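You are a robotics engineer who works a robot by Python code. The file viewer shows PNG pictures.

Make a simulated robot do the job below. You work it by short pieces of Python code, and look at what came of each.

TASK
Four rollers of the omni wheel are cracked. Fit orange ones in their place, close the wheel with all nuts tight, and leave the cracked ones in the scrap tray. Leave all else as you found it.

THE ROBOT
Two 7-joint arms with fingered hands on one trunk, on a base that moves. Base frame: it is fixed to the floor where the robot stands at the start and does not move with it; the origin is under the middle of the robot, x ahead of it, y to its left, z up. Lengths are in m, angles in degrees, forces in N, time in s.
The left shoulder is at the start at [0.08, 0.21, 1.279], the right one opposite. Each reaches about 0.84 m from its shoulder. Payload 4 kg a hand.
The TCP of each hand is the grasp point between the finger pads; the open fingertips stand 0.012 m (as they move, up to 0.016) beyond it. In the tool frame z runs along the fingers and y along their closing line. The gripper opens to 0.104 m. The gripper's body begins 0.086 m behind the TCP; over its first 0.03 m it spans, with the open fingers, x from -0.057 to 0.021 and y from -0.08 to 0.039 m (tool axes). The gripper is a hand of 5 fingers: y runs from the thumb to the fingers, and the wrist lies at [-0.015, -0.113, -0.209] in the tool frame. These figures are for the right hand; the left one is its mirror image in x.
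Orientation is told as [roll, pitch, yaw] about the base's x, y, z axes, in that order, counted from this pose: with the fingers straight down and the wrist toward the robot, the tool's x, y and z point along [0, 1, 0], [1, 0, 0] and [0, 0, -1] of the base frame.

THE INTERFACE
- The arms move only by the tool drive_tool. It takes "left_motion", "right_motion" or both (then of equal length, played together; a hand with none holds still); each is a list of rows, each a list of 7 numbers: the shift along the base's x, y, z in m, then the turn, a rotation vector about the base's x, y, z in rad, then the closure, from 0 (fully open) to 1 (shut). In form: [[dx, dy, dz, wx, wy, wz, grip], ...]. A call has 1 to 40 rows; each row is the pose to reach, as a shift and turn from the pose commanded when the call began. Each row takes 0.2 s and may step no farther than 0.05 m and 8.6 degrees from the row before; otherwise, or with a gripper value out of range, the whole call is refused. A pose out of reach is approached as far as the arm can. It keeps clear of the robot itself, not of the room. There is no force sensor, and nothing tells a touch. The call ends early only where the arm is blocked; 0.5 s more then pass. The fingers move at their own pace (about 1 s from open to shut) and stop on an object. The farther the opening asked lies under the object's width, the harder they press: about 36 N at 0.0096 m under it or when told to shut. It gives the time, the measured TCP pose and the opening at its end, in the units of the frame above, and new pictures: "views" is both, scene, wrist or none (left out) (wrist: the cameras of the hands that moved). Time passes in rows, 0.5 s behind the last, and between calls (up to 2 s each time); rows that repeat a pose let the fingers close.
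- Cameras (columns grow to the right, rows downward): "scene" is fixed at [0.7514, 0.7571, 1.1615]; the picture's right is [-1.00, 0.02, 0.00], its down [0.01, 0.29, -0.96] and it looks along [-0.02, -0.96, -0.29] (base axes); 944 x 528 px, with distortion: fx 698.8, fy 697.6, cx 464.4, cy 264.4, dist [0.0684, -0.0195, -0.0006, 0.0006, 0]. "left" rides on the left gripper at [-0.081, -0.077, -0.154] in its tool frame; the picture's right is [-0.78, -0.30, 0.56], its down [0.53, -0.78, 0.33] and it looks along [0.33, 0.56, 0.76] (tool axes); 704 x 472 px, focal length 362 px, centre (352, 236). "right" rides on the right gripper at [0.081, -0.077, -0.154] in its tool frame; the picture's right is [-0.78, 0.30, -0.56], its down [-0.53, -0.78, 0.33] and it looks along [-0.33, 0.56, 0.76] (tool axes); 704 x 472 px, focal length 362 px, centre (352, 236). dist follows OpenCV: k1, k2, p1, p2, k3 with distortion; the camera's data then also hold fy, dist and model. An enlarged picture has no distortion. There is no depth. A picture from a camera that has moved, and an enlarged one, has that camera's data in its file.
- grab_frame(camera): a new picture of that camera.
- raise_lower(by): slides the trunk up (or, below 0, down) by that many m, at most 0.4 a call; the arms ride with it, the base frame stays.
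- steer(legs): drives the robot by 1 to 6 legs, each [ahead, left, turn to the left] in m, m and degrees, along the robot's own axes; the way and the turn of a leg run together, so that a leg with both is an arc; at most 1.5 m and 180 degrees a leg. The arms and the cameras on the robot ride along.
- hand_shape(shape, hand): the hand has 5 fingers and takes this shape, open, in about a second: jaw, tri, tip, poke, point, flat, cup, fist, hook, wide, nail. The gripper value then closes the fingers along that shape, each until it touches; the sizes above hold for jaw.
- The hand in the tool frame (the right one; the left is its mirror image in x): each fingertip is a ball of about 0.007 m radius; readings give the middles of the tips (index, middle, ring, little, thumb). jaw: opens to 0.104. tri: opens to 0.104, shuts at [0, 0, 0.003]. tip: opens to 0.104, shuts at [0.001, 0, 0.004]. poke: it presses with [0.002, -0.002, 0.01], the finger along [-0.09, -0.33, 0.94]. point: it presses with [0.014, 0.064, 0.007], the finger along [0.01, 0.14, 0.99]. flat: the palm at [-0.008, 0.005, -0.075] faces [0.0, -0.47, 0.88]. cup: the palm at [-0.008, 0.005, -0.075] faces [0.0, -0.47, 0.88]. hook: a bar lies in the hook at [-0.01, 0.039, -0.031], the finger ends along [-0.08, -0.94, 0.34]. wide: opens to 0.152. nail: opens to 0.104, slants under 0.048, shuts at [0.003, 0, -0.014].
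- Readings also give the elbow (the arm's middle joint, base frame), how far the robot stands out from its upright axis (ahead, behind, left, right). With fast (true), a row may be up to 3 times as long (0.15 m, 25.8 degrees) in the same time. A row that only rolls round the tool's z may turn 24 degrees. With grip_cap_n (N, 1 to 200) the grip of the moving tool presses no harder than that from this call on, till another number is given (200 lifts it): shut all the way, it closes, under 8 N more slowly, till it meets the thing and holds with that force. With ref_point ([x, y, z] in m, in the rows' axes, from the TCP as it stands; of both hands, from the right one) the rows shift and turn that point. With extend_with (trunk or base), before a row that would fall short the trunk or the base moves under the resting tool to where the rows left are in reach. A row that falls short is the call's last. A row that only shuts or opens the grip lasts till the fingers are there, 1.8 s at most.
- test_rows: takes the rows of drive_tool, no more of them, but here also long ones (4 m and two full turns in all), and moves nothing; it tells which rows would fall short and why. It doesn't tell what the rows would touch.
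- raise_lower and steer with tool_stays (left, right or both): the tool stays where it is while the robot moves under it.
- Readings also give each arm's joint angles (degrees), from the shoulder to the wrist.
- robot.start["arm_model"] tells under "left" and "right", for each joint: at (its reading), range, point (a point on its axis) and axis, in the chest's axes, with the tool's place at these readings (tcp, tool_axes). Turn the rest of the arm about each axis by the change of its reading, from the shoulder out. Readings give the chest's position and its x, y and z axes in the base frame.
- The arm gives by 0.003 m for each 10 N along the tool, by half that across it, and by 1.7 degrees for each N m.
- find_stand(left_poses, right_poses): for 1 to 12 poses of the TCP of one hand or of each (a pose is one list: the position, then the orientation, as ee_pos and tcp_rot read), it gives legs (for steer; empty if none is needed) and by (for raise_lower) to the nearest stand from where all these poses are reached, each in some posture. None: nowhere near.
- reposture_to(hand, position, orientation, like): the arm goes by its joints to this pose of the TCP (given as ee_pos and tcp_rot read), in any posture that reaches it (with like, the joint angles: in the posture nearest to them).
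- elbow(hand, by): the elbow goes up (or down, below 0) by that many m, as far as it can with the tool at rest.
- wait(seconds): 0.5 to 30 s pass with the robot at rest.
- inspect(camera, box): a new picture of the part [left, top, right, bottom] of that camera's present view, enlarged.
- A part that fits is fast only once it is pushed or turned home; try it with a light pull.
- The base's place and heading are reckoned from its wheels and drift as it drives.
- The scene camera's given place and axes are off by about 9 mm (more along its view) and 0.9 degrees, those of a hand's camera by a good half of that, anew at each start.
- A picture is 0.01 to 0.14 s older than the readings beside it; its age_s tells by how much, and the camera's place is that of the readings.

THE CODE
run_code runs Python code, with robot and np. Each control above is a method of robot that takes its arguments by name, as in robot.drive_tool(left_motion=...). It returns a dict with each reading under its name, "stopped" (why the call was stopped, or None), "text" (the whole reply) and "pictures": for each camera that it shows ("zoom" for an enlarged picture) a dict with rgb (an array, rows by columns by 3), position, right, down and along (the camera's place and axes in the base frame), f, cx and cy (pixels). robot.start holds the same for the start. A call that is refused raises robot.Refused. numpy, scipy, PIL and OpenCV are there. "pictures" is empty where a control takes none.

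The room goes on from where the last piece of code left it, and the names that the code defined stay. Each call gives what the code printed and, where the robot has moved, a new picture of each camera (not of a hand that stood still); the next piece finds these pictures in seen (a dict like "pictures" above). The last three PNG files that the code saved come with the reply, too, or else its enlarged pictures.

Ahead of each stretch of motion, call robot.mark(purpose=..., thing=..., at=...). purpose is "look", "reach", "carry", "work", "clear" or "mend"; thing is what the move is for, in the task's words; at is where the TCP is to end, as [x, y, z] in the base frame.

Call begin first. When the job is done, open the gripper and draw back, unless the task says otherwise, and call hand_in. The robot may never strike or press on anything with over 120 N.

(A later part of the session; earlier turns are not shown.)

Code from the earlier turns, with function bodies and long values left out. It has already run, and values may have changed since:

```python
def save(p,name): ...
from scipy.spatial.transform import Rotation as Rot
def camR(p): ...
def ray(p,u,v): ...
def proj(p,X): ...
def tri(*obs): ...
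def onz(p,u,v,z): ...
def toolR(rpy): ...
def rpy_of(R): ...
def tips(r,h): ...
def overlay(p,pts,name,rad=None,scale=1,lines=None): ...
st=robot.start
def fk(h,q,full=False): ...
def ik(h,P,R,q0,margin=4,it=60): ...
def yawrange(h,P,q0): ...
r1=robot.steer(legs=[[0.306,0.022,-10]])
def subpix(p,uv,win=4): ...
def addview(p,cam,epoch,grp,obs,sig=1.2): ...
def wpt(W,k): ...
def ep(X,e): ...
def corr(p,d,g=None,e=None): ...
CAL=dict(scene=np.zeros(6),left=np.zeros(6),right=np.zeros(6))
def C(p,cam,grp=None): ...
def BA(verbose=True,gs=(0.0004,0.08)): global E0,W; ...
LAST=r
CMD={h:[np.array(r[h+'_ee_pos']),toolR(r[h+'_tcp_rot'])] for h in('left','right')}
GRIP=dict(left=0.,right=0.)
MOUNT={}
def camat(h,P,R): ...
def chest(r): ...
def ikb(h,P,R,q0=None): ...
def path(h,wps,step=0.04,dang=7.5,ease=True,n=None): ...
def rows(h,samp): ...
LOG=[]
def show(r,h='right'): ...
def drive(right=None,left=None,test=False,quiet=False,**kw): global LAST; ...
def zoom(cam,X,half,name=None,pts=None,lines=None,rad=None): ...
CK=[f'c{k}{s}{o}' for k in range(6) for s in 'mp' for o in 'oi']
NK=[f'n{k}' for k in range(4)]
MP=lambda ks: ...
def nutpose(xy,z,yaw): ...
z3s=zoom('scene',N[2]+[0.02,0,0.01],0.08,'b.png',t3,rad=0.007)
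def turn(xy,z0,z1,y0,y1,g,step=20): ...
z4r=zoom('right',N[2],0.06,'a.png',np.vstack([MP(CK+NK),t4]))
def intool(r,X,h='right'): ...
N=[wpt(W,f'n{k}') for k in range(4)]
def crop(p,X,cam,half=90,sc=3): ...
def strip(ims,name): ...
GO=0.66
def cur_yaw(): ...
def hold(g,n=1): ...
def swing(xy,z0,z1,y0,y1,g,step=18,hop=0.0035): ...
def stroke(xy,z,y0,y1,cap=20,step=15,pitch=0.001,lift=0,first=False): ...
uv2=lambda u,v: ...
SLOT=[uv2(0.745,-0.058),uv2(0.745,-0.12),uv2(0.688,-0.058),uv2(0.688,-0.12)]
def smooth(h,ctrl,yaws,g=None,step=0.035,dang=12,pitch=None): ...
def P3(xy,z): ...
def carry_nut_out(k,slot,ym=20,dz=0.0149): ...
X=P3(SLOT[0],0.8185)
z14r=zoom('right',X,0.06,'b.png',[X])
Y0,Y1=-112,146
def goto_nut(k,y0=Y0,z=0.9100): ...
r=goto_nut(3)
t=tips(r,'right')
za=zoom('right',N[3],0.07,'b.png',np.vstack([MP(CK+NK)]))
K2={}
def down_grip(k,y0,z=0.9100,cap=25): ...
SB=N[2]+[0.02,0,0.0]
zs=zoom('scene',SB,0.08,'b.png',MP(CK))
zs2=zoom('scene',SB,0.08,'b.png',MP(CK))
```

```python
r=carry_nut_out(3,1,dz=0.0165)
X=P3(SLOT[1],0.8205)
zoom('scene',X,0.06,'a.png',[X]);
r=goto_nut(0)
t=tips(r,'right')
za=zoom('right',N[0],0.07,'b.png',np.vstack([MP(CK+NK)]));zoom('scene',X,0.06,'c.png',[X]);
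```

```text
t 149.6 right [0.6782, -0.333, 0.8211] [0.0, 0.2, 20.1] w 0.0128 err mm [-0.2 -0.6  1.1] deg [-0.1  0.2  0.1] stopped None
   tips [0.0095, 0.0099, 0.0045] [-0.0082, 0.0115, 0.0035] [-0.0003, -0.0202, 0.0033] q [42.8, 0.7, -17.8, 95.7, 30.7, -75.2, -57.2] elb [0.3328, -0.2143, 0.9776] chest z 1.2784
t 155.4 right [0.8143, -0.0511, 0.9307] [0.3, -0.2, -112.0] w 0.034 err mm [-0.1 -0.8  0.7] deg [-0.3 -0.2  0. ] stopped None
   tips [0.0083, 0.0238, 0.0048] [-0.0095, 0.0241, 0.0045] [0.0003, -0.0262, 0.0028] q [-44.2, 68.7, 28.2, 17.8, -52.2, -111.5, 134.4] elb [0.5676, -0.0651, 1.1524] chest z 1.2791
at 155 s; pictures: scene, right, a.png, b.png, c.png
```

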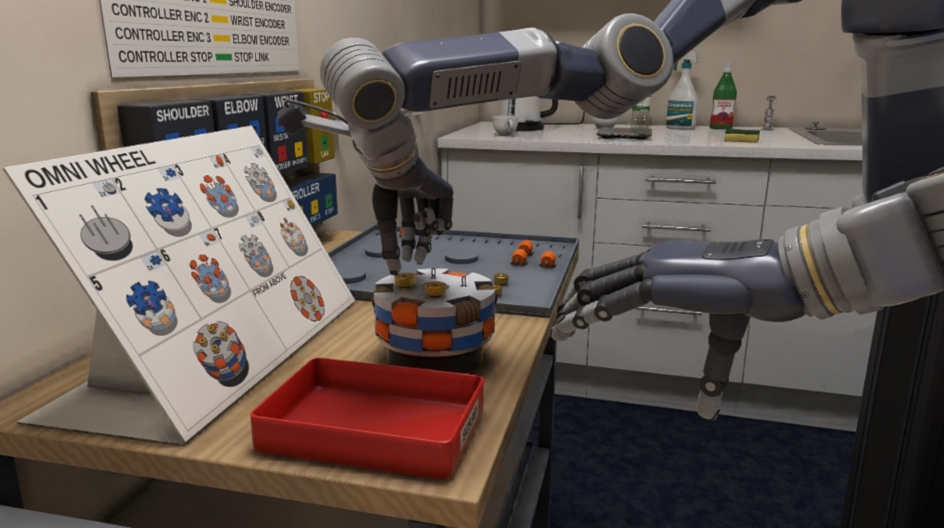

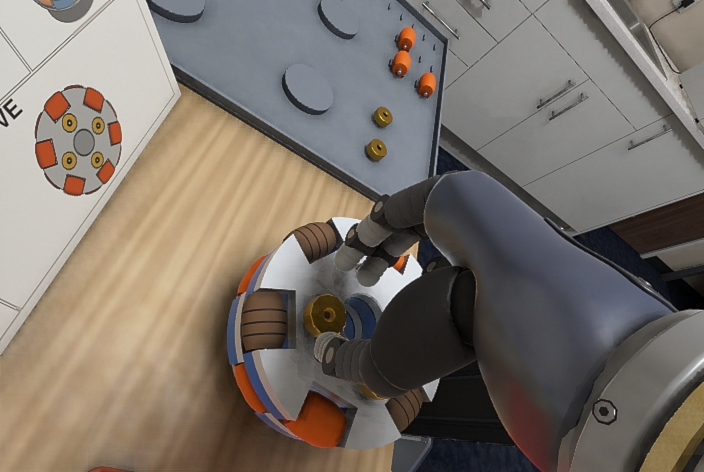

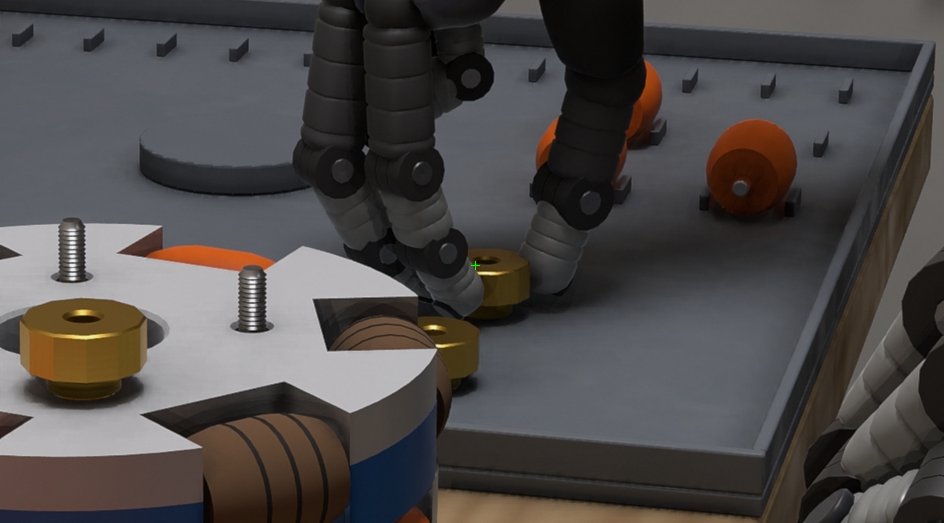

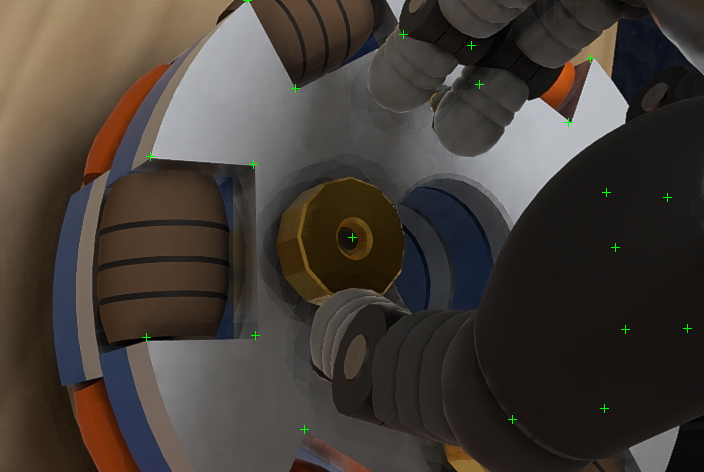

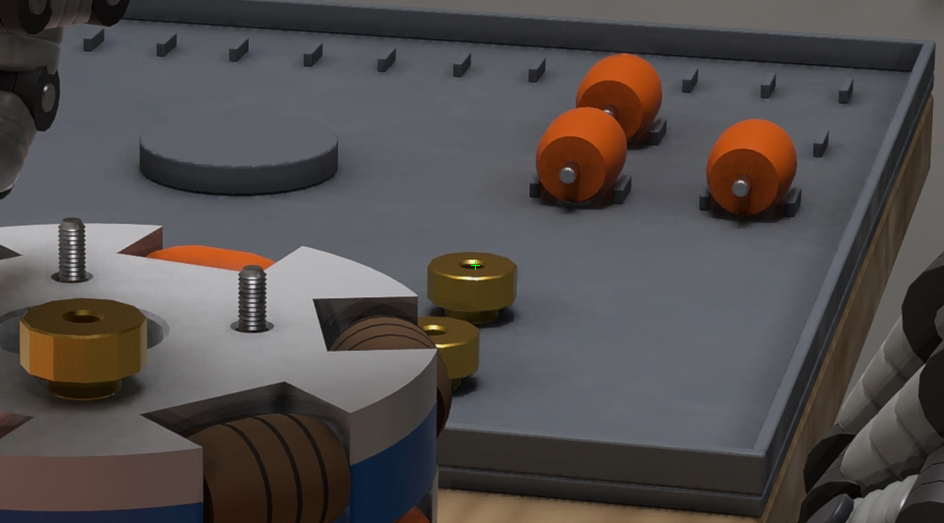

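```python
K2['rol2']=robot.inspect(camera='right',box=[340,10,466,170])['pictures']['zoom']
down_grip(0,Y0)
robot.mark(purpose='work',thing='nut',at=list(map(float,CMD['right'][0])))
stroke(N[0],0.9100,Y0,143,step=13,first=True)
zs=zoom('scene',SB,0.08,'b.png',MP(CK))
strip([crop(p,N[0]+[0,0,0.002],'scene',70) for p in(z3s,zs)],'a.png')
```

```text
t 158.4 right [0.8153, -0.0507, 0.9121] [0.0, 0.0, -112.0] w 0.0141 err mm [ 0.9 -0.4  2.1] deg [0. 0. 0.] stopped None
   tips [0.0085, 0.0095, 0.0044] [-0.0076, 0.0123, 0.0047] [0.0016, -0.0193, 0.0033] q [-43.0, 68.8, 28.5, 13.3, -51.5, -108.3, 136.9] elb [0.5735, -0.0695, 1.1533] chest z 1.2791
t 163.0 right [0.8135, -0.0497, 0.9119] [0.0, -0.3, 143.4] w 0.0129 err mm [-0.7 -1.   1.2] deg [0.2 0.2 0.4] stopped None
   tips [0.0099, 0.0105, 0.0036] [-0.0154, 0.0102, 0.0034] [0.0032, -0.0163, 0.0018] q [-21.6, 73.5, -2.8, 2.5, 30.3, -101.3, -132.1] elb [0.6237, -0.17, 1.1746] chest z 1.2791
at 163 s; pictures: scene, right, b.png, a.png
```

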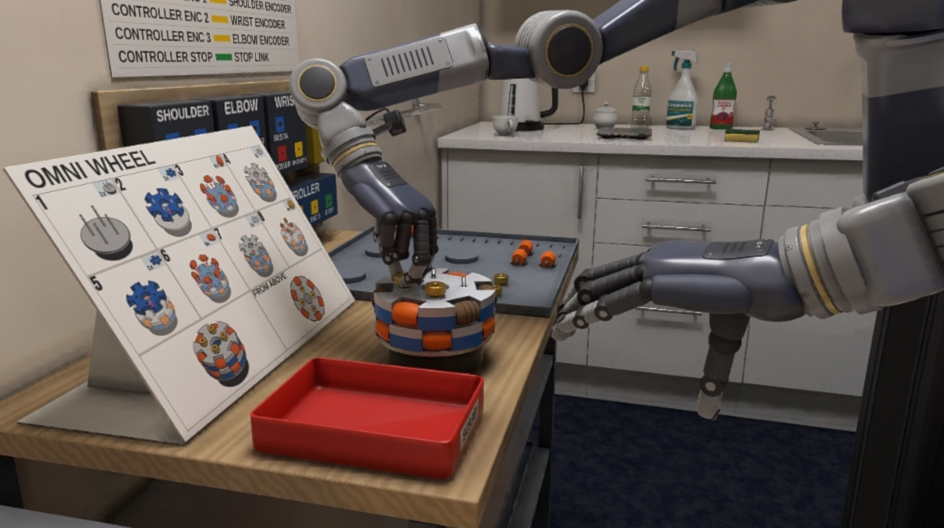

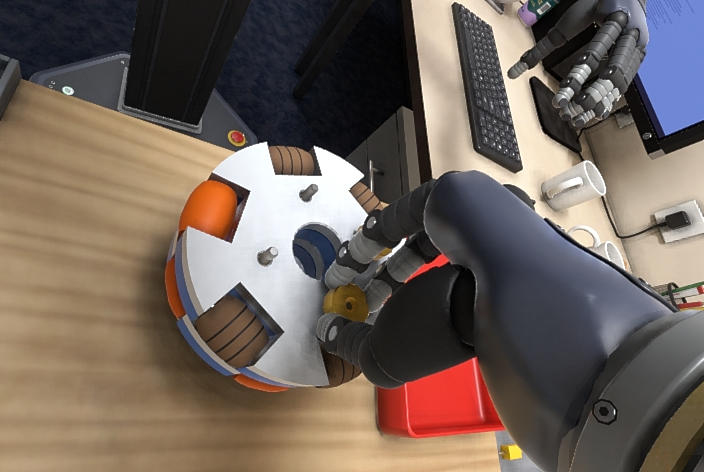

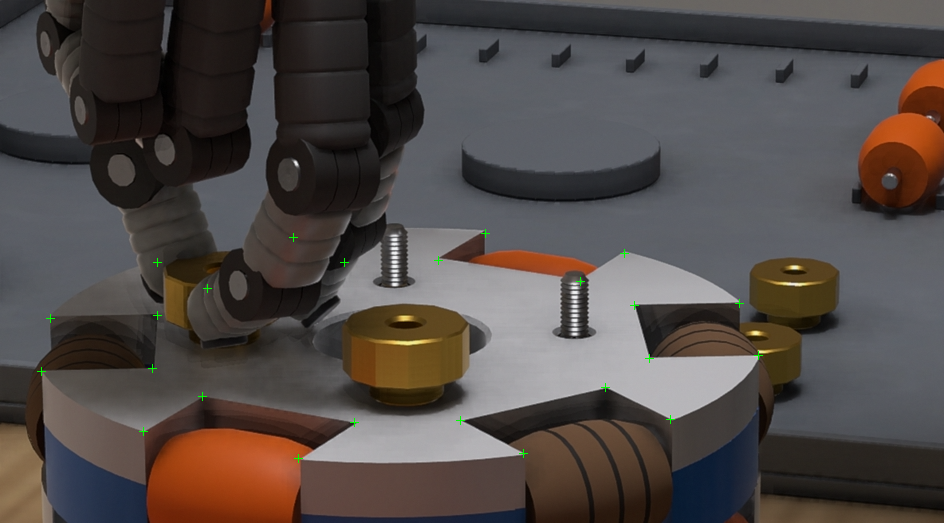

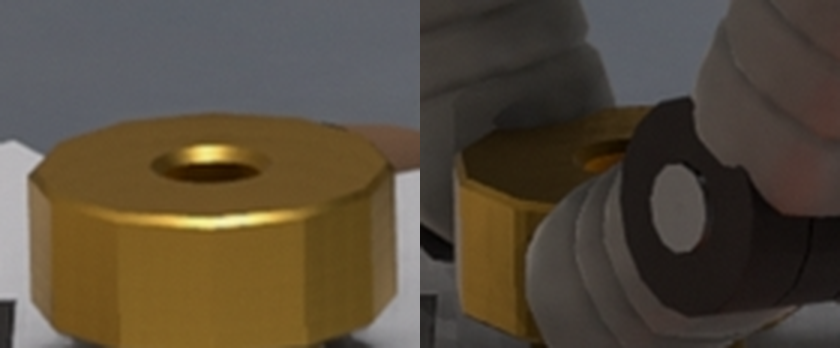

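```python
for i in range(1,7):
    stroke(N[0],0.9103+0.0006*i,-102,116,step=17,lift=0.003 if i==6 else 0)
zs2=zoom('scene',SB,0.08,'b.png',MP(CK))
strip([crop(p,N[0]+[0,0,0.003],'scene',70) for p in(z3s,zs,zs2)],'a.png')
```

```text
t 169.2 right [0.8143, -0.0521, 0.9131] [-0.1, -0.1, -101.9] w 0.0152 err mm [-0.2 -1.7  2.2] deg [-0.1  0.1  0.1] stopped None
   tips [0.0099, 0.0105, 0.0036] [-0.0081, 0.0115, 0.0026] [0.0001, -0.0207, 0.0033] q [-46.8, 62.8, 26.2, 25.2, -53.2, -108.2, 124.3] elb [0.5504, -0.0629, 1.1276] chest z 1.2787
t 172.4 right [0.8149, -0.046, 0.914] [-0.4, -0.1, 116.3] w 0.0144 err mm [0.2 2.4 2.5] deg [ 0.3 -0.3  0.3] stopped None
   tips [0.0096, 0.0114, 0.0035] [-0.0093, 0.0124, 0.004] [0.0006, -0.0184, 0.0023] q [-20.2, 55.2, 5.0, 37.4, 32.0, -102.8, -104.0] elb [0.58, -0.1809, 1.0928] chest z 1.2776
t 178.5 right [0.814, -0.0518, 0.9132] [0.2, -0.2, -101.8] w 0.0146 err mm [-0.5 -1.4  1.7] deg [-0.2 -0.2  0.2] stopped None
   tips [0.0088, 0.0101, 0.0044] [-0.0093, 0.0111, 0.0042] [0.0, -0.0207, 0.0029] q [-47.1, 62.7, 27.1, 25.7, -54.2, -108.1, 124.0] elb [0.5482, -0.0619, 1.1255] chest z 1.2784
t 181.7 right [0.8136, -0.0454, 0.9143] [-0.4, -0.3, 116.3] w 0.0135 err mm [-1.1  3.   2.2] deg [ 0.4 -0.2  0.3] stopped None
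   tips [0.0093, 0.0097, 0.0041] [-0.0093, 0.0111, 0.0042] [-0.0002, -0.0189, 0.0033] q [-20.4, 55.2, 5.5, 37.4, 31.7, -102.9, -104.0] elb [0.5788, -0.1814, 1.0898] chest z 1.278
t 187.6 right [0.814, -0.0518, 0.9129] [0.0, -0.4, -101.9] w 0.0165 err mm [-0.5 -1.4  0.8] deg [-0.4  0.1  0.1] stopped None
   tips [0.0091, 0.011, 0.0041] [-0.0088, 0.0108, 0.0031] [-0.0001, -0.0213, 0.0019] q [-47.3, 62.9, 27.7, 25.6, -54.8, -108.3, 124.0] elb [0.5475, -0.0602, 1.1236] chest z 1.2775
t 190.8 right [0.8154, -0.0457, 0.9148] [-0.2, -0.1, 116.2] w 0.0151 err mm [0.7 2.7 2.1] deg [ 0.2 -0.1  0.2] stopped None
   tips [0.0085, 0.0124, 0.004] [-0.0091, 0.0119, 0.0044] [-0.0003, -0.0179, 0.0016] q [-20.4, 55.5, 5.7, 37.1, 31.4, -103.0, -104.1] elb [0.5797, -0.1797, 1.0897] chest z 1.2776
t 196.5 right [0.8147, -0.0505, 0.9145] [0.1, 0.0, -102.0] w 0.0148 err mm [ 0.2 -0.1  1.8] deg [-0.  -0.1 -0. ] stopped None
   tips [0.0091, 0.0108, 0.0037] [-0.0079, 0.0125, 0.0037] [0.0001, -0.0213, 0.0027] q [-47.3, 62.9, 28.0, 25.8, -55.0, -108.1, 123.9] elb [0.5457, -0.0598, 1.1291] chest z 1.279
t 199.7 right [0.813, -0.0479, 0.9153] [-0.3, -0.2, 116.1] w 0.0142 err mm [-1.7  0.5  2. ] deg [ 0.3 -0.2  0.1] stopped None
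   tips [0.0084, 0.0123, 0.004] [-0.0078, 0.0125, 0.0041] [-0.0006, -0.0188, 0.0024] q [-20.7, 55.1, 6.3, 37.8, 30.8, -103.2, -104.0] elb [0.5762, -0.1789, 1.0933] chest z 1.279
t 205.8 right [0.8147, -0.0515, 0.9149] [-0.1, -0.2, -101.9] w 0.017 err mm [ 0.2 -1.1  1.6] deg [-0.2  0.1  0.1] stopped None
   tips [0.0076, 0.0112, 0.0043] [-0.0075, 0.011, 0.0041] [0.0, -0.0211, 0.0023] q [-47.5, 63.0, 28.7, 26.0, -55.7, -108.3, 123.5] elb [0.5444, -0.0592, 1.1262] chest z 1.2789
t 209.1 right [0.8146, -0.0456, 0.9158] [0.0, -0.2, 116.4] w 0.0143 err mm [-0.1  2.8  1.9] deg [0.2 0.1 0.4] stopped None
   tips [0.0091, 0.0106, 0.0039] [-0.0079, 0.0118, 0.0043] [-0.001, -0.0192, 0.0032] q [-20.8, 55.6, 6.5, 37.1, 30.6, -103.3, -104.1] elb [0.5814, -0.1778, 1.0905] chest z 1.2782
t 215.0 right [0.8144, -0.0513, 0.9146] [-0.1, -0.4, -101.7] w 0.0141 err mm [-0.1 -0.9  0.7] deg [-0.4  0.2  0.3] stopped None
   tips [0.0091, 0.01, 0.0039] [-0.0079, 0.0113, 0.0039] [-0.0008, -0.0214, 0.003] q [-47.5, 62.9, 28.4, 25.9, -55.6, -108.4, 123.5] elb [0.5469, -0.0568, 1.1281] chest z 1.2796
t 218.4 right [0.8137, -0.0468, 0.9185] [-0.3, -0.2, 116.3] w 0.0121 err mm [-1.   1.6  1. ] deg [ 0.3 -0.2  0.3] stopped None
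   tips [0.0096, 0.0123, 0.0046] [-0.0102, 0.0111, 0.0047] [-0.0014, -0.0192, 0.0024] q [-20.8, 55.6, 6.7, 37.7, 30.6, -103.6, -104.1] elb [0.5814, -0.1805, 1.092] chest z 1.2794
at 218 s; pictures: scene, right, b.png, a.png
```

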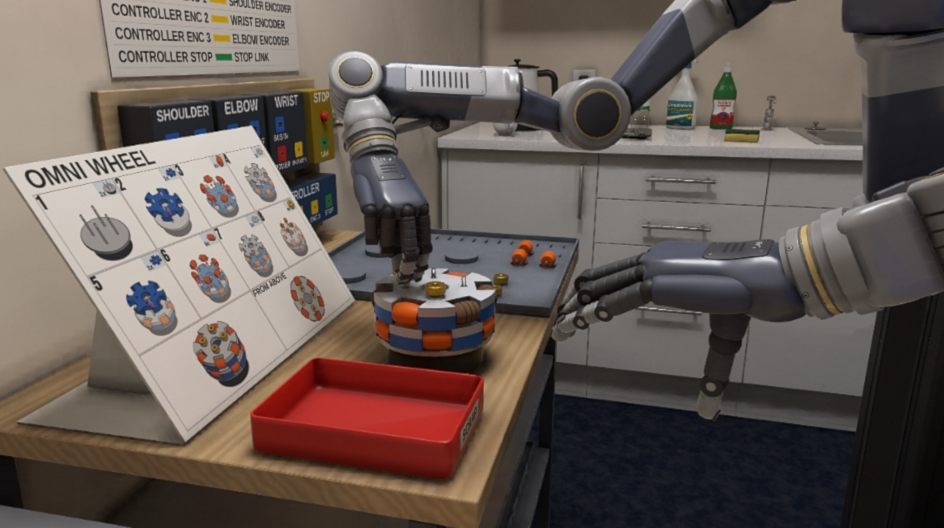

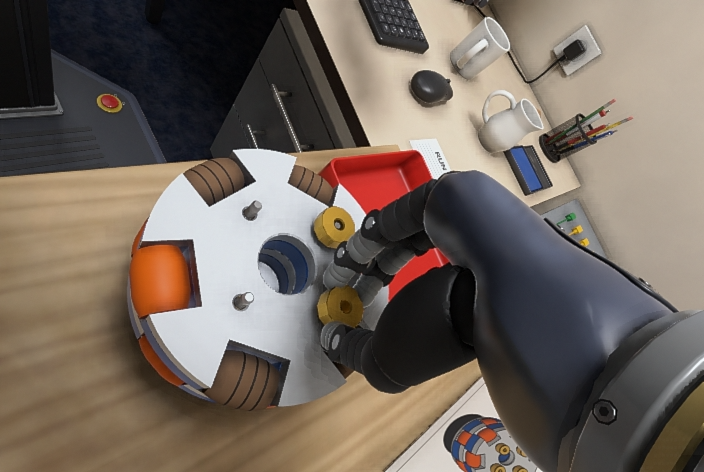

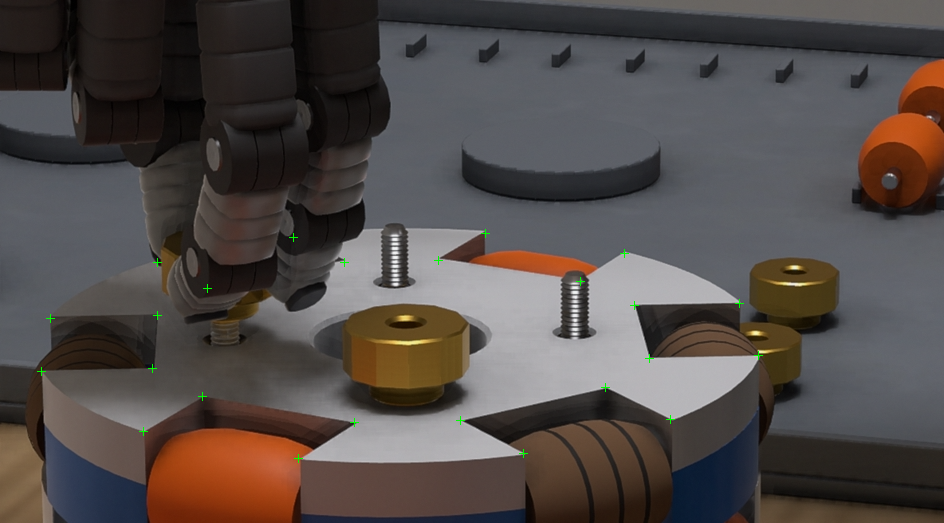

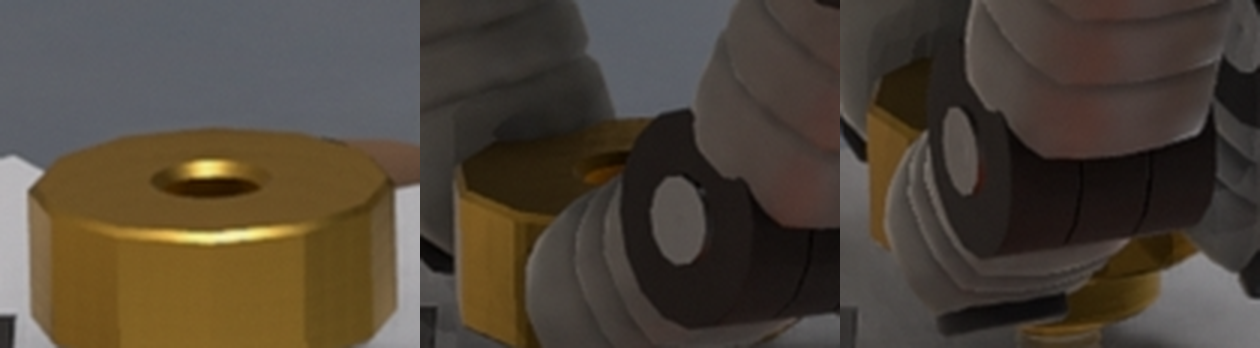

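```python
r=carry_nut_out(0,3,dz=0.0165)
def goto_nut(k,y0=Y0,z=0.9100):
    P0=CMD['right'][0].copy();y=cur_yaw();Pe,Re=nutpose(N[k],z,y0)
    robot.mark(purpose='reach',thing='nut',at=list(map(float,Pe)))
    s=hold(0.6);GRIP['right']=0.6
    s+=smooth('right',[P0+[0,0,0.012],P0+[0,0,0.05],P3(0.65*P0[:2]+0.35*Pe[:2],0.935),P3(0.1*P0[:2]+0.9*Pe[:2],0.95),P3(Pe,0.93)],[y,y-5,y*0.6+y0*0.4,y0+12,y0],g=[0.6,0.6,0.62,GO,GO])
    return drive(right=s,fast=True)
GC=np.array([0.0,-0.0017,0])
r=goto_nut(1)
za=zoom('right',N[1],0.07,'b.png',np.vstack([MP(CK+NK)]));zoom('scene',X,0.06,'c.png',[X]);
for y in(146,150): print(ikb('right',*nutpose(N[1],0.91,y),q0=[-16,57,-10,34,37,-110,-127]))
```

```text
t 223.6 right [0.6244, -0.3164, 0.8209] [0.4, 0.0, 20.1] w 0.0001 err mm [ 0.5 -0.6  0.9] deg [0.4 0.1 0.1] stopped None
   tips [0.0099, 0.0006, 0.0028] [-0.0093, 0.0007, 0.0033] [0.0014, -0.0008, 0.0014] q [-7.0, -11.7, 30.8, 104.4, 36.3, -72.6, -56.2] elb [0.2664, -0.2129, 0.9886] chest z 1.2784
t 229.0 right [0.7769, -0.0165, 0.9325] [0.0, -0.3, -112.1] w 0.0346 err mm [0.7 0.7 2.5] deg [-0.3  0.1 -0.1] stopped None
   tips [0.0085, 0.0248, 0.0053] [-0.0081, 0.025, 0.0043] [0.0004, -0.0254, 0.0031] q [-54.2, 66.0, 43.0, 27.1, -64.7, -113.9, 133.5] elb [0.5299, -0.0293, 1.143] chest z 1.2784
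(array([ -23.,   62.,  -16.,   25.,   45., -107., -122.]), True, array([ 0.597, -0.172,  1.121]), array([ 0.878, -0.066,  1.119]))
(array([ -23.,   64.,  -19.,   21.,   46., -108., -126.]), True, array([ 0.602, -0.169,  1.13 ]), array([ 0.881, -0.059,  1.119]))
at 229 s; pictures: scene, right, b.png, c.png
```

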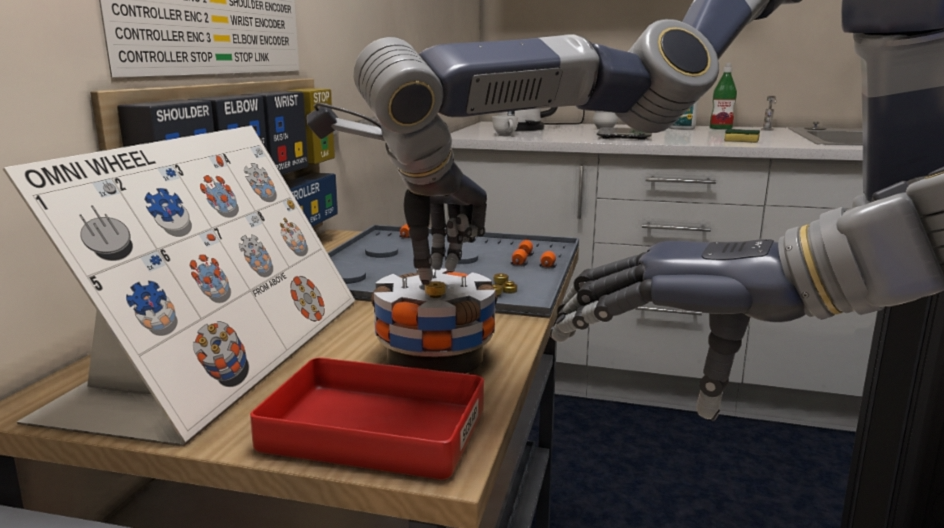

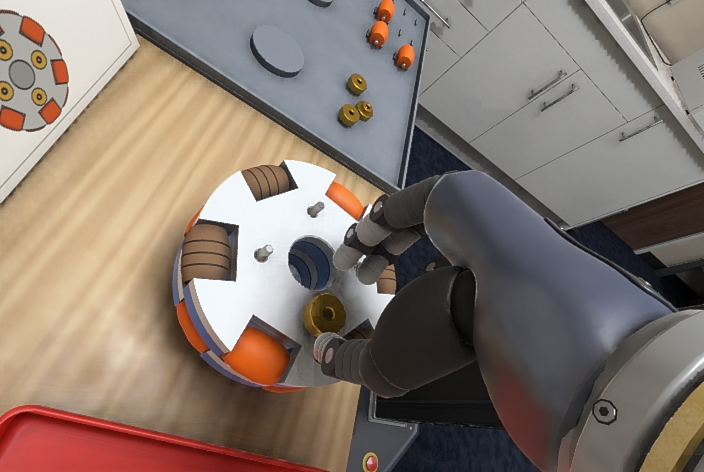

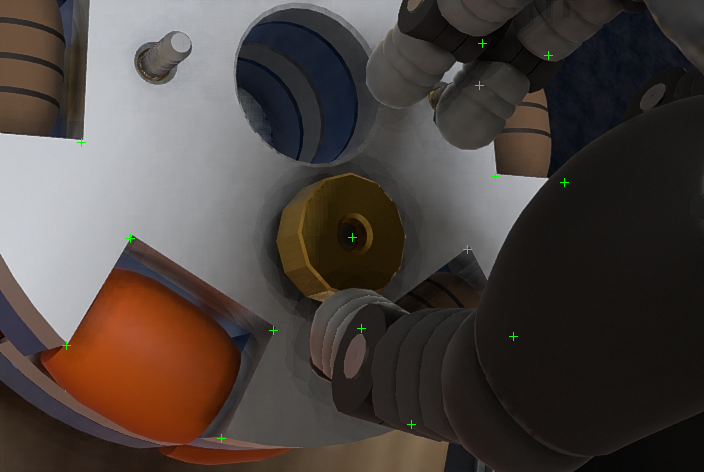

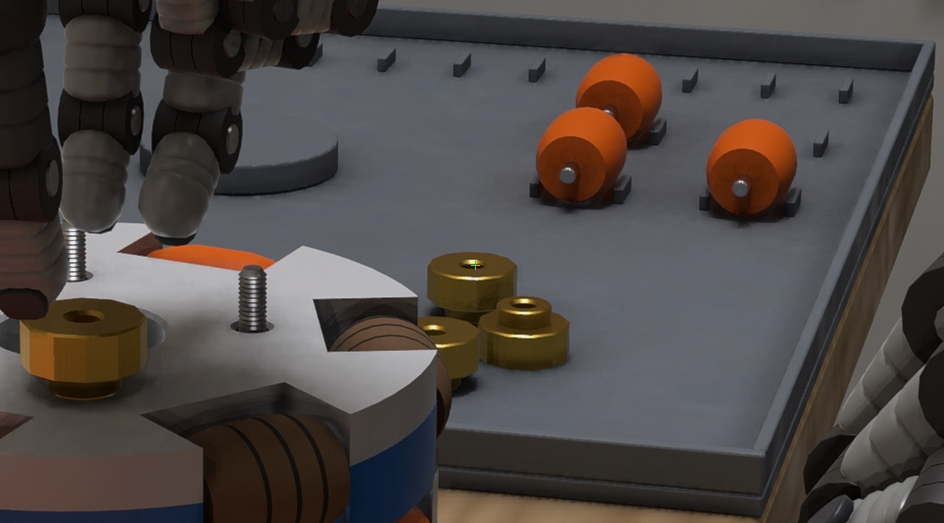

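```python
K2['nuts']=robot.inspect(camera='right',box=[300,50,420,140])['pictures']['zoom']
CMD['right'][0]=CMD['right'][0]+[0,0,0.001]
down_grip(1,Y0,z=0.9094)
robot.mark(purpose='work',thing='nut',at=list(map(float,CMD['right'][0])))
stroke(N[1],0.9094,Y0,Y1,step=13,first=True)
zs=zoom('scene',SB,0.08,'b.png',MP(CK))
strip([crop(p,N[1]+[0,0,0.002],'scene',70) for p in(z3s,zs)],'a.png');save(K2['nuts'],'c.png')
```

```text
t 231.2 right [0.7752, -0.0188, 0.9092] [0.0, -0.3, -112.1] w 0.0158 err mm [-1.  -1.6 -0.2] deg [-0.3  0.1 -0.1] stopped None
   tips [0.0096, 0.009, 0.0052] [-0.0083, 0.0116, 0.0041] [0.0003, -0.0226, 0.0032] q [-53.2, 65.1, 43.3, 23.9, -63.9, -111.2, 135.9] elb [0.5312, -0.0348, 1.1355] chest z 1.2782
t 235.9 right [0.772, -0.0209, 0.9096] [0.6, -0.7, 146.2] w 0.0089 err mm [-3.4 -6.2 -0.5] deg [-0.1  0.9  0.2] stopped None
   tips [0.0077, -0.0008, 0.0028] [-0.0068, 0.015, 0.0051] [-0.0071, -0.0176, 0.0011] q [-28.6, 61.0, 10.3, 26.0, 19.9, -111.6, -126.8] elb [0.5844, -0.1408, 1.1171] chest z 1.278
at 236 s; pictures: scene, right, b.png, a.png, c.png
```

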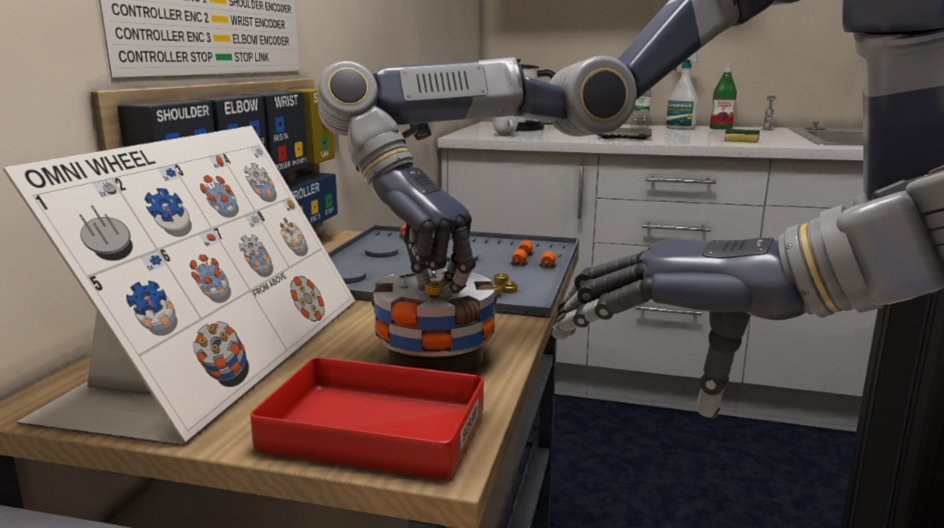

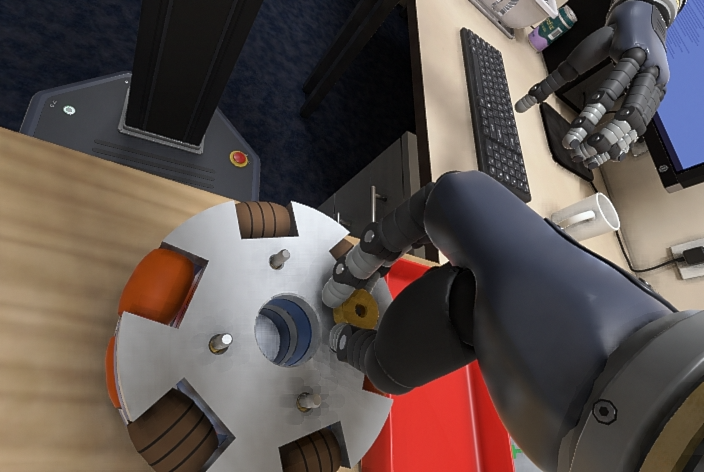

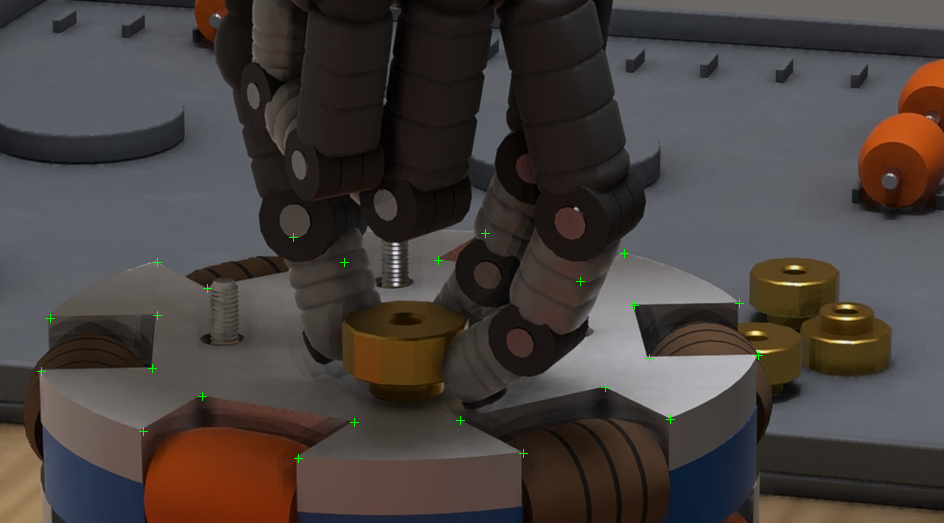

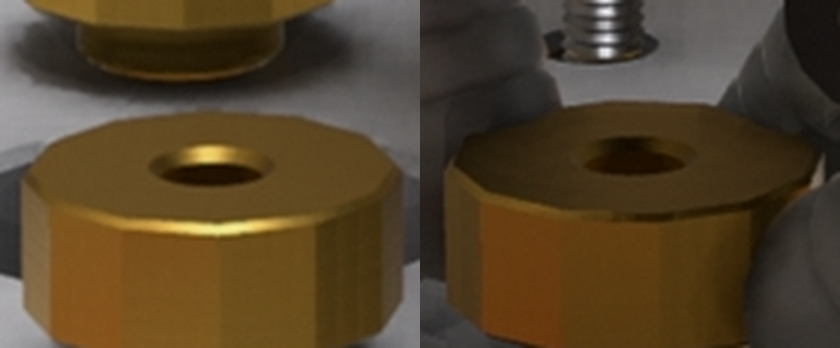

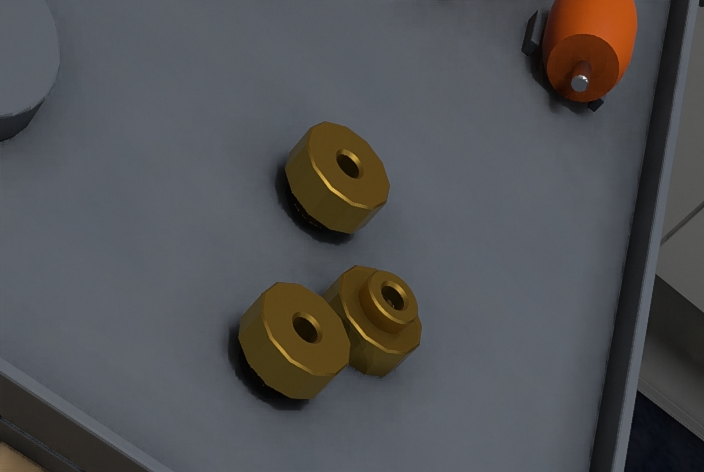

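```python
GC=np.array([0.0,-0.002,0])
def gripok(r):
    f=np.array(r['right_fingertips']);return f[0,1]>0.007 and f[1,1]>0.007 and abs(f[4,0])<0.0045 and abs(f[0,0]+f[1,0])<0.007
for i in range(1,3):
    r=stroke(N[1],0.9094+0.0006*i,-108,143,step=15,cap=15)
    if not gripok(r): print('grip off');break
zs2=zoom('scene',SB,0.08,'b.png',MP(CK))
strip([crop(p,N[1]+[0,0,0.003],'scene',70) for p in(z3s,zs,zs2)],'a.png')
```

```text
t 241.6 right [0.7764, -0.018, 0.9095] [0.2, -0.1, -107.8] w 0.0157 err mm [ 0.2 -0.4 -0.5] deg [-0.2 -0.2  0.2] stopped None
   tips [0.0095, 0.0089, 0.0046] [-0.0085, 0.0112, 0.0045] [0.0002, -0.0231, 0.0026] q [-55.4, 63.1, 42.9, 28.5, -65.0, -110.4, 130.5] elb [0.5218, -0.0312, 1.129] chest z 1.2785
t 245.7 right [0.7738, -0.0114, 0.9112] [-0.1, -0.2, 143.5] w 0.0128 err mm [-1.4  3.1  0.5] deg [0.2 0.1 0.5] stopped None
   tips [0.01, 0.0095, 0.0043] [-0.0085, 0.0112, 0.0045] [0.0, -0.0197, 0.0031] q [-29.3, 59.6, 11.7, 29.1, 19.9, -111.0, -124.5] elb [0.5784, -0.1386, 1.1098] chest z 1.279
t 251.4 right [0.7766, -0.0191, 0.9106] [0.0, -0.2, -107.8] w 0.0151 err mm [ 0.4 -1.5  0. ] deg [-0.2  0.1  0.2] stopped None
   tips [0.0095, 0.0106, 0.0046] [-0.0099, 0.0124, 0.0039] [0.0006, -0.023, 0.0028] q [-55.3, 63.5, 43.8, 27.9, -66.0, -110.2, 130.6] elb [0.5224, -0.0308, 1.1301] chest z 1.2785
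t 255.4 right [0.773, -0.0131, 0.9107] [-0.5, 0.0, 143.3] w 0.0119 err mm [-2.2  1.4 -0.6] deg [ 0.4 -0.3  0.3] stopped None
   tips [0.0095, 0.0106, 0.0046] [-0.0091, 0.0112, 0.0051] [-0.0005, -0.0196, 0.0028] q [-29.4, 59.2, 12.1, 30.0, 19.9, -111.1, -124.4] elb [0.5794, -0.1407, 1.1088] chest z 1.2779
at 255 s; pictures: scene, right, b.png, a.png
```

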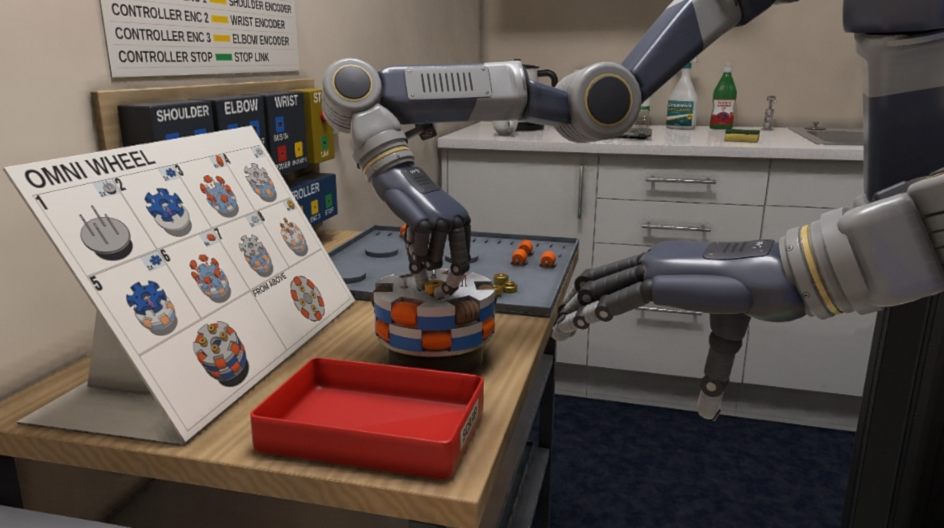

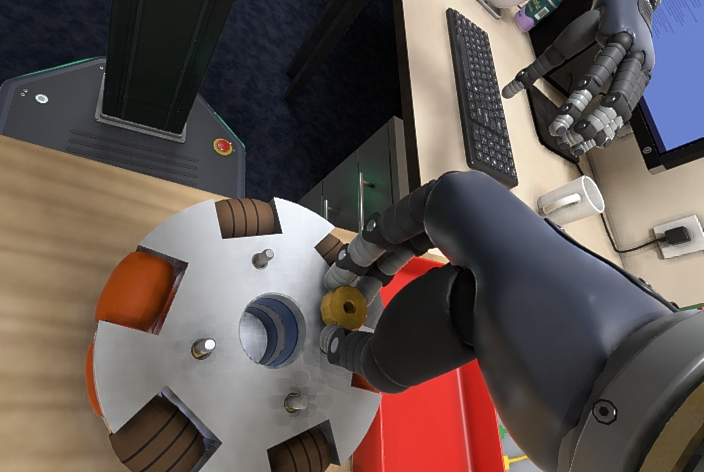

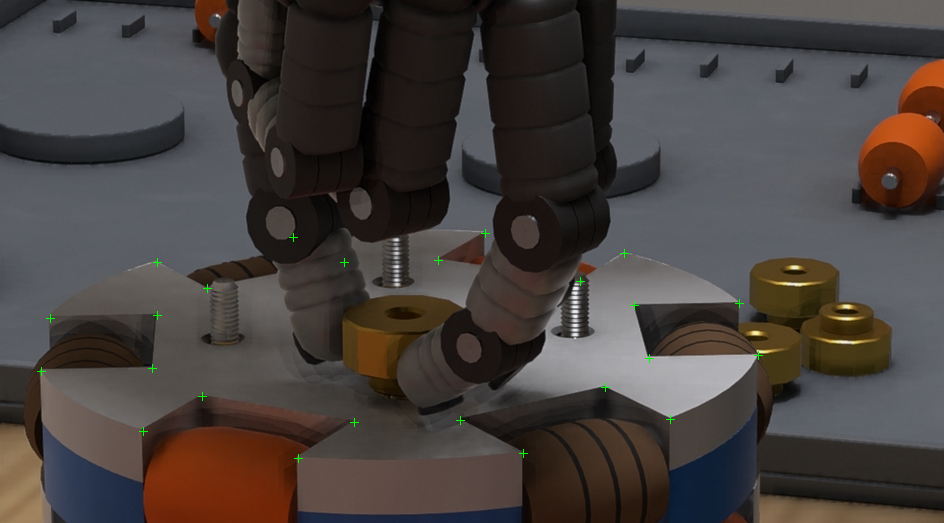

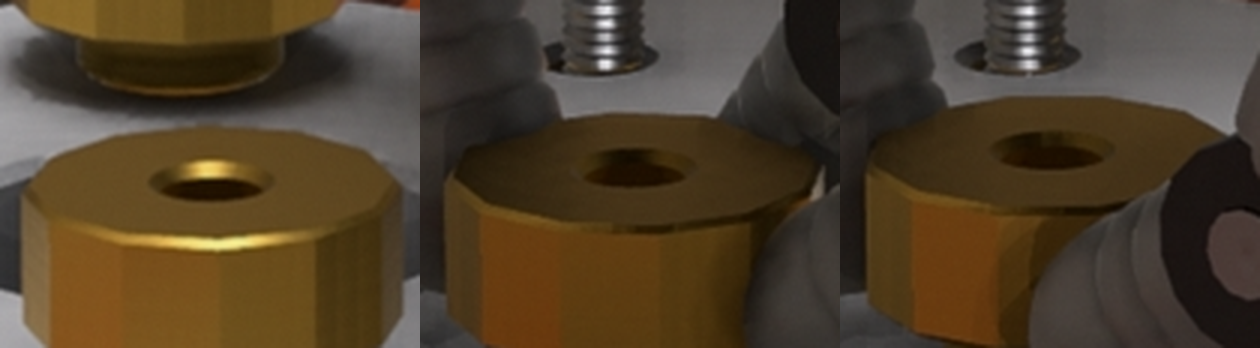

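```python
def ztool(X,half,name=None,pts=None,rad=None):
    """enlarge the right camera round a tool-frame point; returns picture with the camera in the TOOL frame"""
    r=LAST;Xb=np.array(r['right_ee_pos'])+toolR(r['right_tcp_rot'])@np.array(X)
    z=zoom('right',Xb,half);return totool(z,name,pts,rad)
def totool(z,name=None,pts=None,rad=None):
    t,M=MOUNT['right'];q=dict(z);q.update(position=t,right=M[:,0],down=M[:,1],along=M[:,2]);q=corr(q,CAL['right'])
    if name: overlay(q,pts,name,rad)
    return q
print(MOUNT['right'])
zt1=ztool([0,0,0],0.035,'a.png',np.array(LAST['right_fingertips']),0.007)
print('first grip',onz(totool(z4r),349,243,-0.0019))
print('free, nut 1',[onz(totool(z14r),377,251,z) for z in(-0.002,-0.001,0)])
```

```text
(array([ 0.0791, -0.0773, -0.1557]), array([[-0.7778, -0.5326, -0.3336],
       [ 0.294 , -0.7775,  0.5559],
       [-0.5555,  0.3344,  0.7614]]))
first grip [-0.0011 -0.0013 -0.0019]
free, nut 1 [array([-0.0023, -0.0031, -0.002 ]), array([-0.0029, -0.0026, -0.001 ]), array([-0.0034, -0.0021,  0.    ])]
at 255 s; pictures: a.png
```

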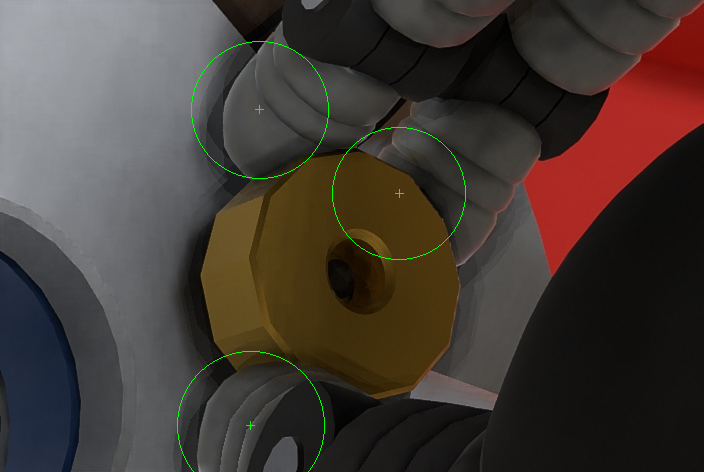

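```python
for l in [st,r1]+LOG[:6]:
    p=l['pictures'].get('right')
    if p is None: continue
    RT=toolR(l['right_tcp_rot']);print(l['time'],RT.T@(p['position']-np.array(l['right_ee_pos'])),np.degrees(Rot.from_matrix((RT.T@camR(p).T)@MOUNT['right'][1].T).as_rotvec()).round(2))
for i in range(3):
    g=robot.grab_frame(camera='right');print(g['pictures']['right']['position'],g['pictures']['right']['along'],g.get('right_ee_pos'),g['text'][:100])
print(LAST['right_ee_pos'],CMD['right'][0],CMD['right'][0]+CMD['right'][1]@np.array([0.081,-0.077,-0.154]))
```

```text
0.0 [ 0.0807 -0.0778 -0.1542] [-0.03 -0.05 -0.11]
7.4 [ 0.0799 -0.0759 -0.1538] [ 0.07 -0.04 -0.03]
9.3 [ 0.0813 -0.0756 -0.1547] [-0.02  0.02 -0.1 ]
11.7 [ 0.0816 -0.0772 -0.1558] [ 0.05  0.01 -0.18]
14.7 [ 0.0791 -0.0772 -0.1529] [ 0.11 -0.03 -0.08]
18.2 [ 0.081  -0.0777 -0.1528] [ 0.17 -0.15 -0.08]
[ 0.786  -0.1267  1.0648] [-0.2421  0.6061 -0.7576] None taken
[ 0.786  -0.1267  1.0648] [-0.2421  0.6061 -0.7576] None taken
[ 0.786  -0.1267  1.0648] [-0.2421  0.6061 -0.7576] None taken
[0.773, -0.0131, 0.9107] [ 0.7752 -0.0145  0.9113] [ 0.788  -0.1255  1.0653]
at 255 s; pictures: none, as the robot has not moved
```

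```python
Ms=[toolR(l['right_tcp_rot']).T@camR(l['pictures']['right']).T for l in [st,r1]+LOG if 'right' in l['pictures']]
MOUNT['right']=(np.array([0.081,-0.077,-0.154]),Rot.from_matrix(np.array(Ms)).mean().as_matrix())
zt1=totool(zt1,'a.png',np.array(LAST['right_fingertips']),0.007)
print('now',[onz(zt1,361,271,z) for z in(-0.003,-0.002,-0.001)])
print('first grip',onz(totool(z4r),349,243,-0.0019))
print('free, nut 1',[onz(totool(z14r),377,251,z) for z in(-0.002,-0.001,0)])
```

```text
now [array([-0.0006, -0.0034, -0.003 ]), array([-0.0011, -0.0029, -0.002 ]), array([-0.0016, -0.0024, -0.001 ])]
first grip [ 0.0017 -0.0018 -0.0019]
free, nut 1 [array([ 0.0005, -0.0037, -0.002 ]), array([-0.    , -0.0032, -0.001 ]), array([-0.0006, -0.0027,  0.    ])]
at 255 s; pictures: a.png
```

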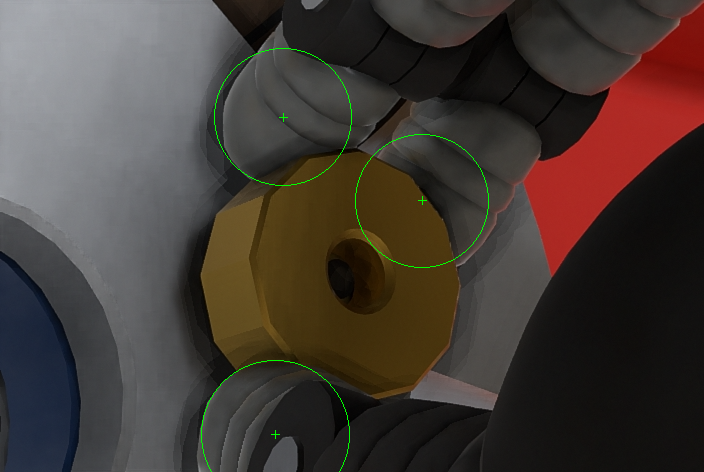

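```python
GC=np.array([0.0,-0.003,0]);GCO=np.array([0.0,-0.001,0])
def nutpose(xy,z,yaw,gc=None):
    R=toolR([0,0,yaw]);return np.array([xy[0],xy[1],z])-R@(GC if gc is None else gc),R
def swing(xy,z0,z1,y0,y1,g,step=18,hop=0.0035):
    sg=np.sign(y1-y0);a,b=y0+8*sg,y1-8*sg;n=int(np.ceil(abs(b-a)/step));zz=max(z0,z1)+hop
    out=[(*nutpose(xy,zz,a,GCO),g)]
    out+=[(*nutpose(xy,zz,a+(b-a)*(i+1)/n,GCO),g) for i in range(n)]
    return out+[(*nutpose(xy,z1,y1),g)]
for i in range(3,6):
    try: r=stroke(N[1],0.9094+0.00062*i,-108,143,step=15,cap=13,lift=0.003 if i==5 else 0)
    except robot.Refused as e: print(e);break
    if not gripok(r): print('grip off');break
zs2=zoom('scene',SB,0.08,'b.png',MP(CK))
strip([crop(p,N[1]+[0,0,0.003],'scene',70) for p in(z3s,zs2)],'a.png')
zt1=ztool([0,0,0],0.035,'c.png',np.array(LAST['right_fingertips']),0.007)
```

```text
t 261.3 right [0.7758, -0.0189, 0.9118] [0.1, -0.4, -107.9] w 0.0176 err mm [-0.1 -0.4  0.5] deg [-0.4  0.   0.1] stopped None
   tips [0.0089, 0.0098, 0.0039] [-0.0088, 0.0105, 0.0041] [0.0002, -0.0227, 0.0029] q [-55.4, 63.4, 43.7, 28.2, -66.1, -110.4, 130.5] elb [0.5199, -0.0271, 1.1297] chest z 1.2796
t 265.4 right [0.7724, -0.0126, 0.9125] [0.1, 0.0, 143.3] w 0.0149 err mm [-2.   1.3  0.5] deg [-0.1  0.1  0.3] stopped None
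   tips [0.0089, 0.0098, 0.0039] [-0.0099, 0.0104, 0.0036] [-0.0013, -0.0212, 0.0024] q [-29.4, 59.5, 11.8, 29.6, 19.7, -111.3, -124.1] elb [0.5811, -0.1352, 1.1092] chest z 1.2791
t 271.5 right [0.7761, -0.0192, 0.9118] [0.3, -0.3, -107.6] w 0.0168 err mm [ 0.2 -0.7 -0.1] deg [-0.4 -0.2  0.4] stopped None
   tips [0.0086, 0.0089, 0.0034] [-0.0084, 0.0092, 0.0033] [-0.0004, -0.0232, 0.0037] q [-55.8, 63.2, 44.4, 29.0, -66.7, -110.3, 130.0] elb [0.5183, -0.0254, 1.1301] chest z 1.2786
t 275.5 right [0.7725, -0.0113, 0.9122] [-0.3, 0.1, 143.4] w 0.015 err mm [-1.9  2.6 -0.4] deg [ 0.2 -0.3  0.4] stopped None
   tips [0.0089, 0.0105, 0.0037] [-0.0091, 0.01, 0.0034] [-0.0005, -0.0214, 0.0025] q [-29.7, 59.1, 12.6, 30.4, 19.2, -111.5, -124.3] elb [0.577, -0.1364, 1.1076] chest z 1.2791
t 281.6 right [0.7757, -0.0194, 0.9121] [0.2, -0.1, -107.8] w 0.0136 err mm [-0.2 -0.9 -0.4] deg [-0.2 -0.2  0.2] stopped None
   tips [0.0087, 0.0088, 0.0045] [-0.0079, 0.0109, 0.0034] [0.0005, -0.0229, 0.0025] q [-55.8, 63.7, 45.6, 28.6, -67.8, -110.2, 130.0] elb [0.5181, -0.0246, 1.1343] chest z 1.2784
t 285.7 right [0.7745, -0.0135, 0.9146] [0.0, 0.1, 143.2] w 0.0136 err mm [ 0.1  0.4 -1.6] deg [-0.1 -0.1  0.2] stopped None
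   tips [0.0087, 0.0088, 0.0045] [-0.0079, 0.0109, 0.0034] [-0.0021, -0.0217, 0.003] q [-30.0, 59.3, 13.5, 30.6, 18.3, -111.8, -124.1] elb [0.5771, -0.1355, 1.1097] chest z 1.2785
at 286 s; pictures: scene, right, b.png, a.png, c.png
```

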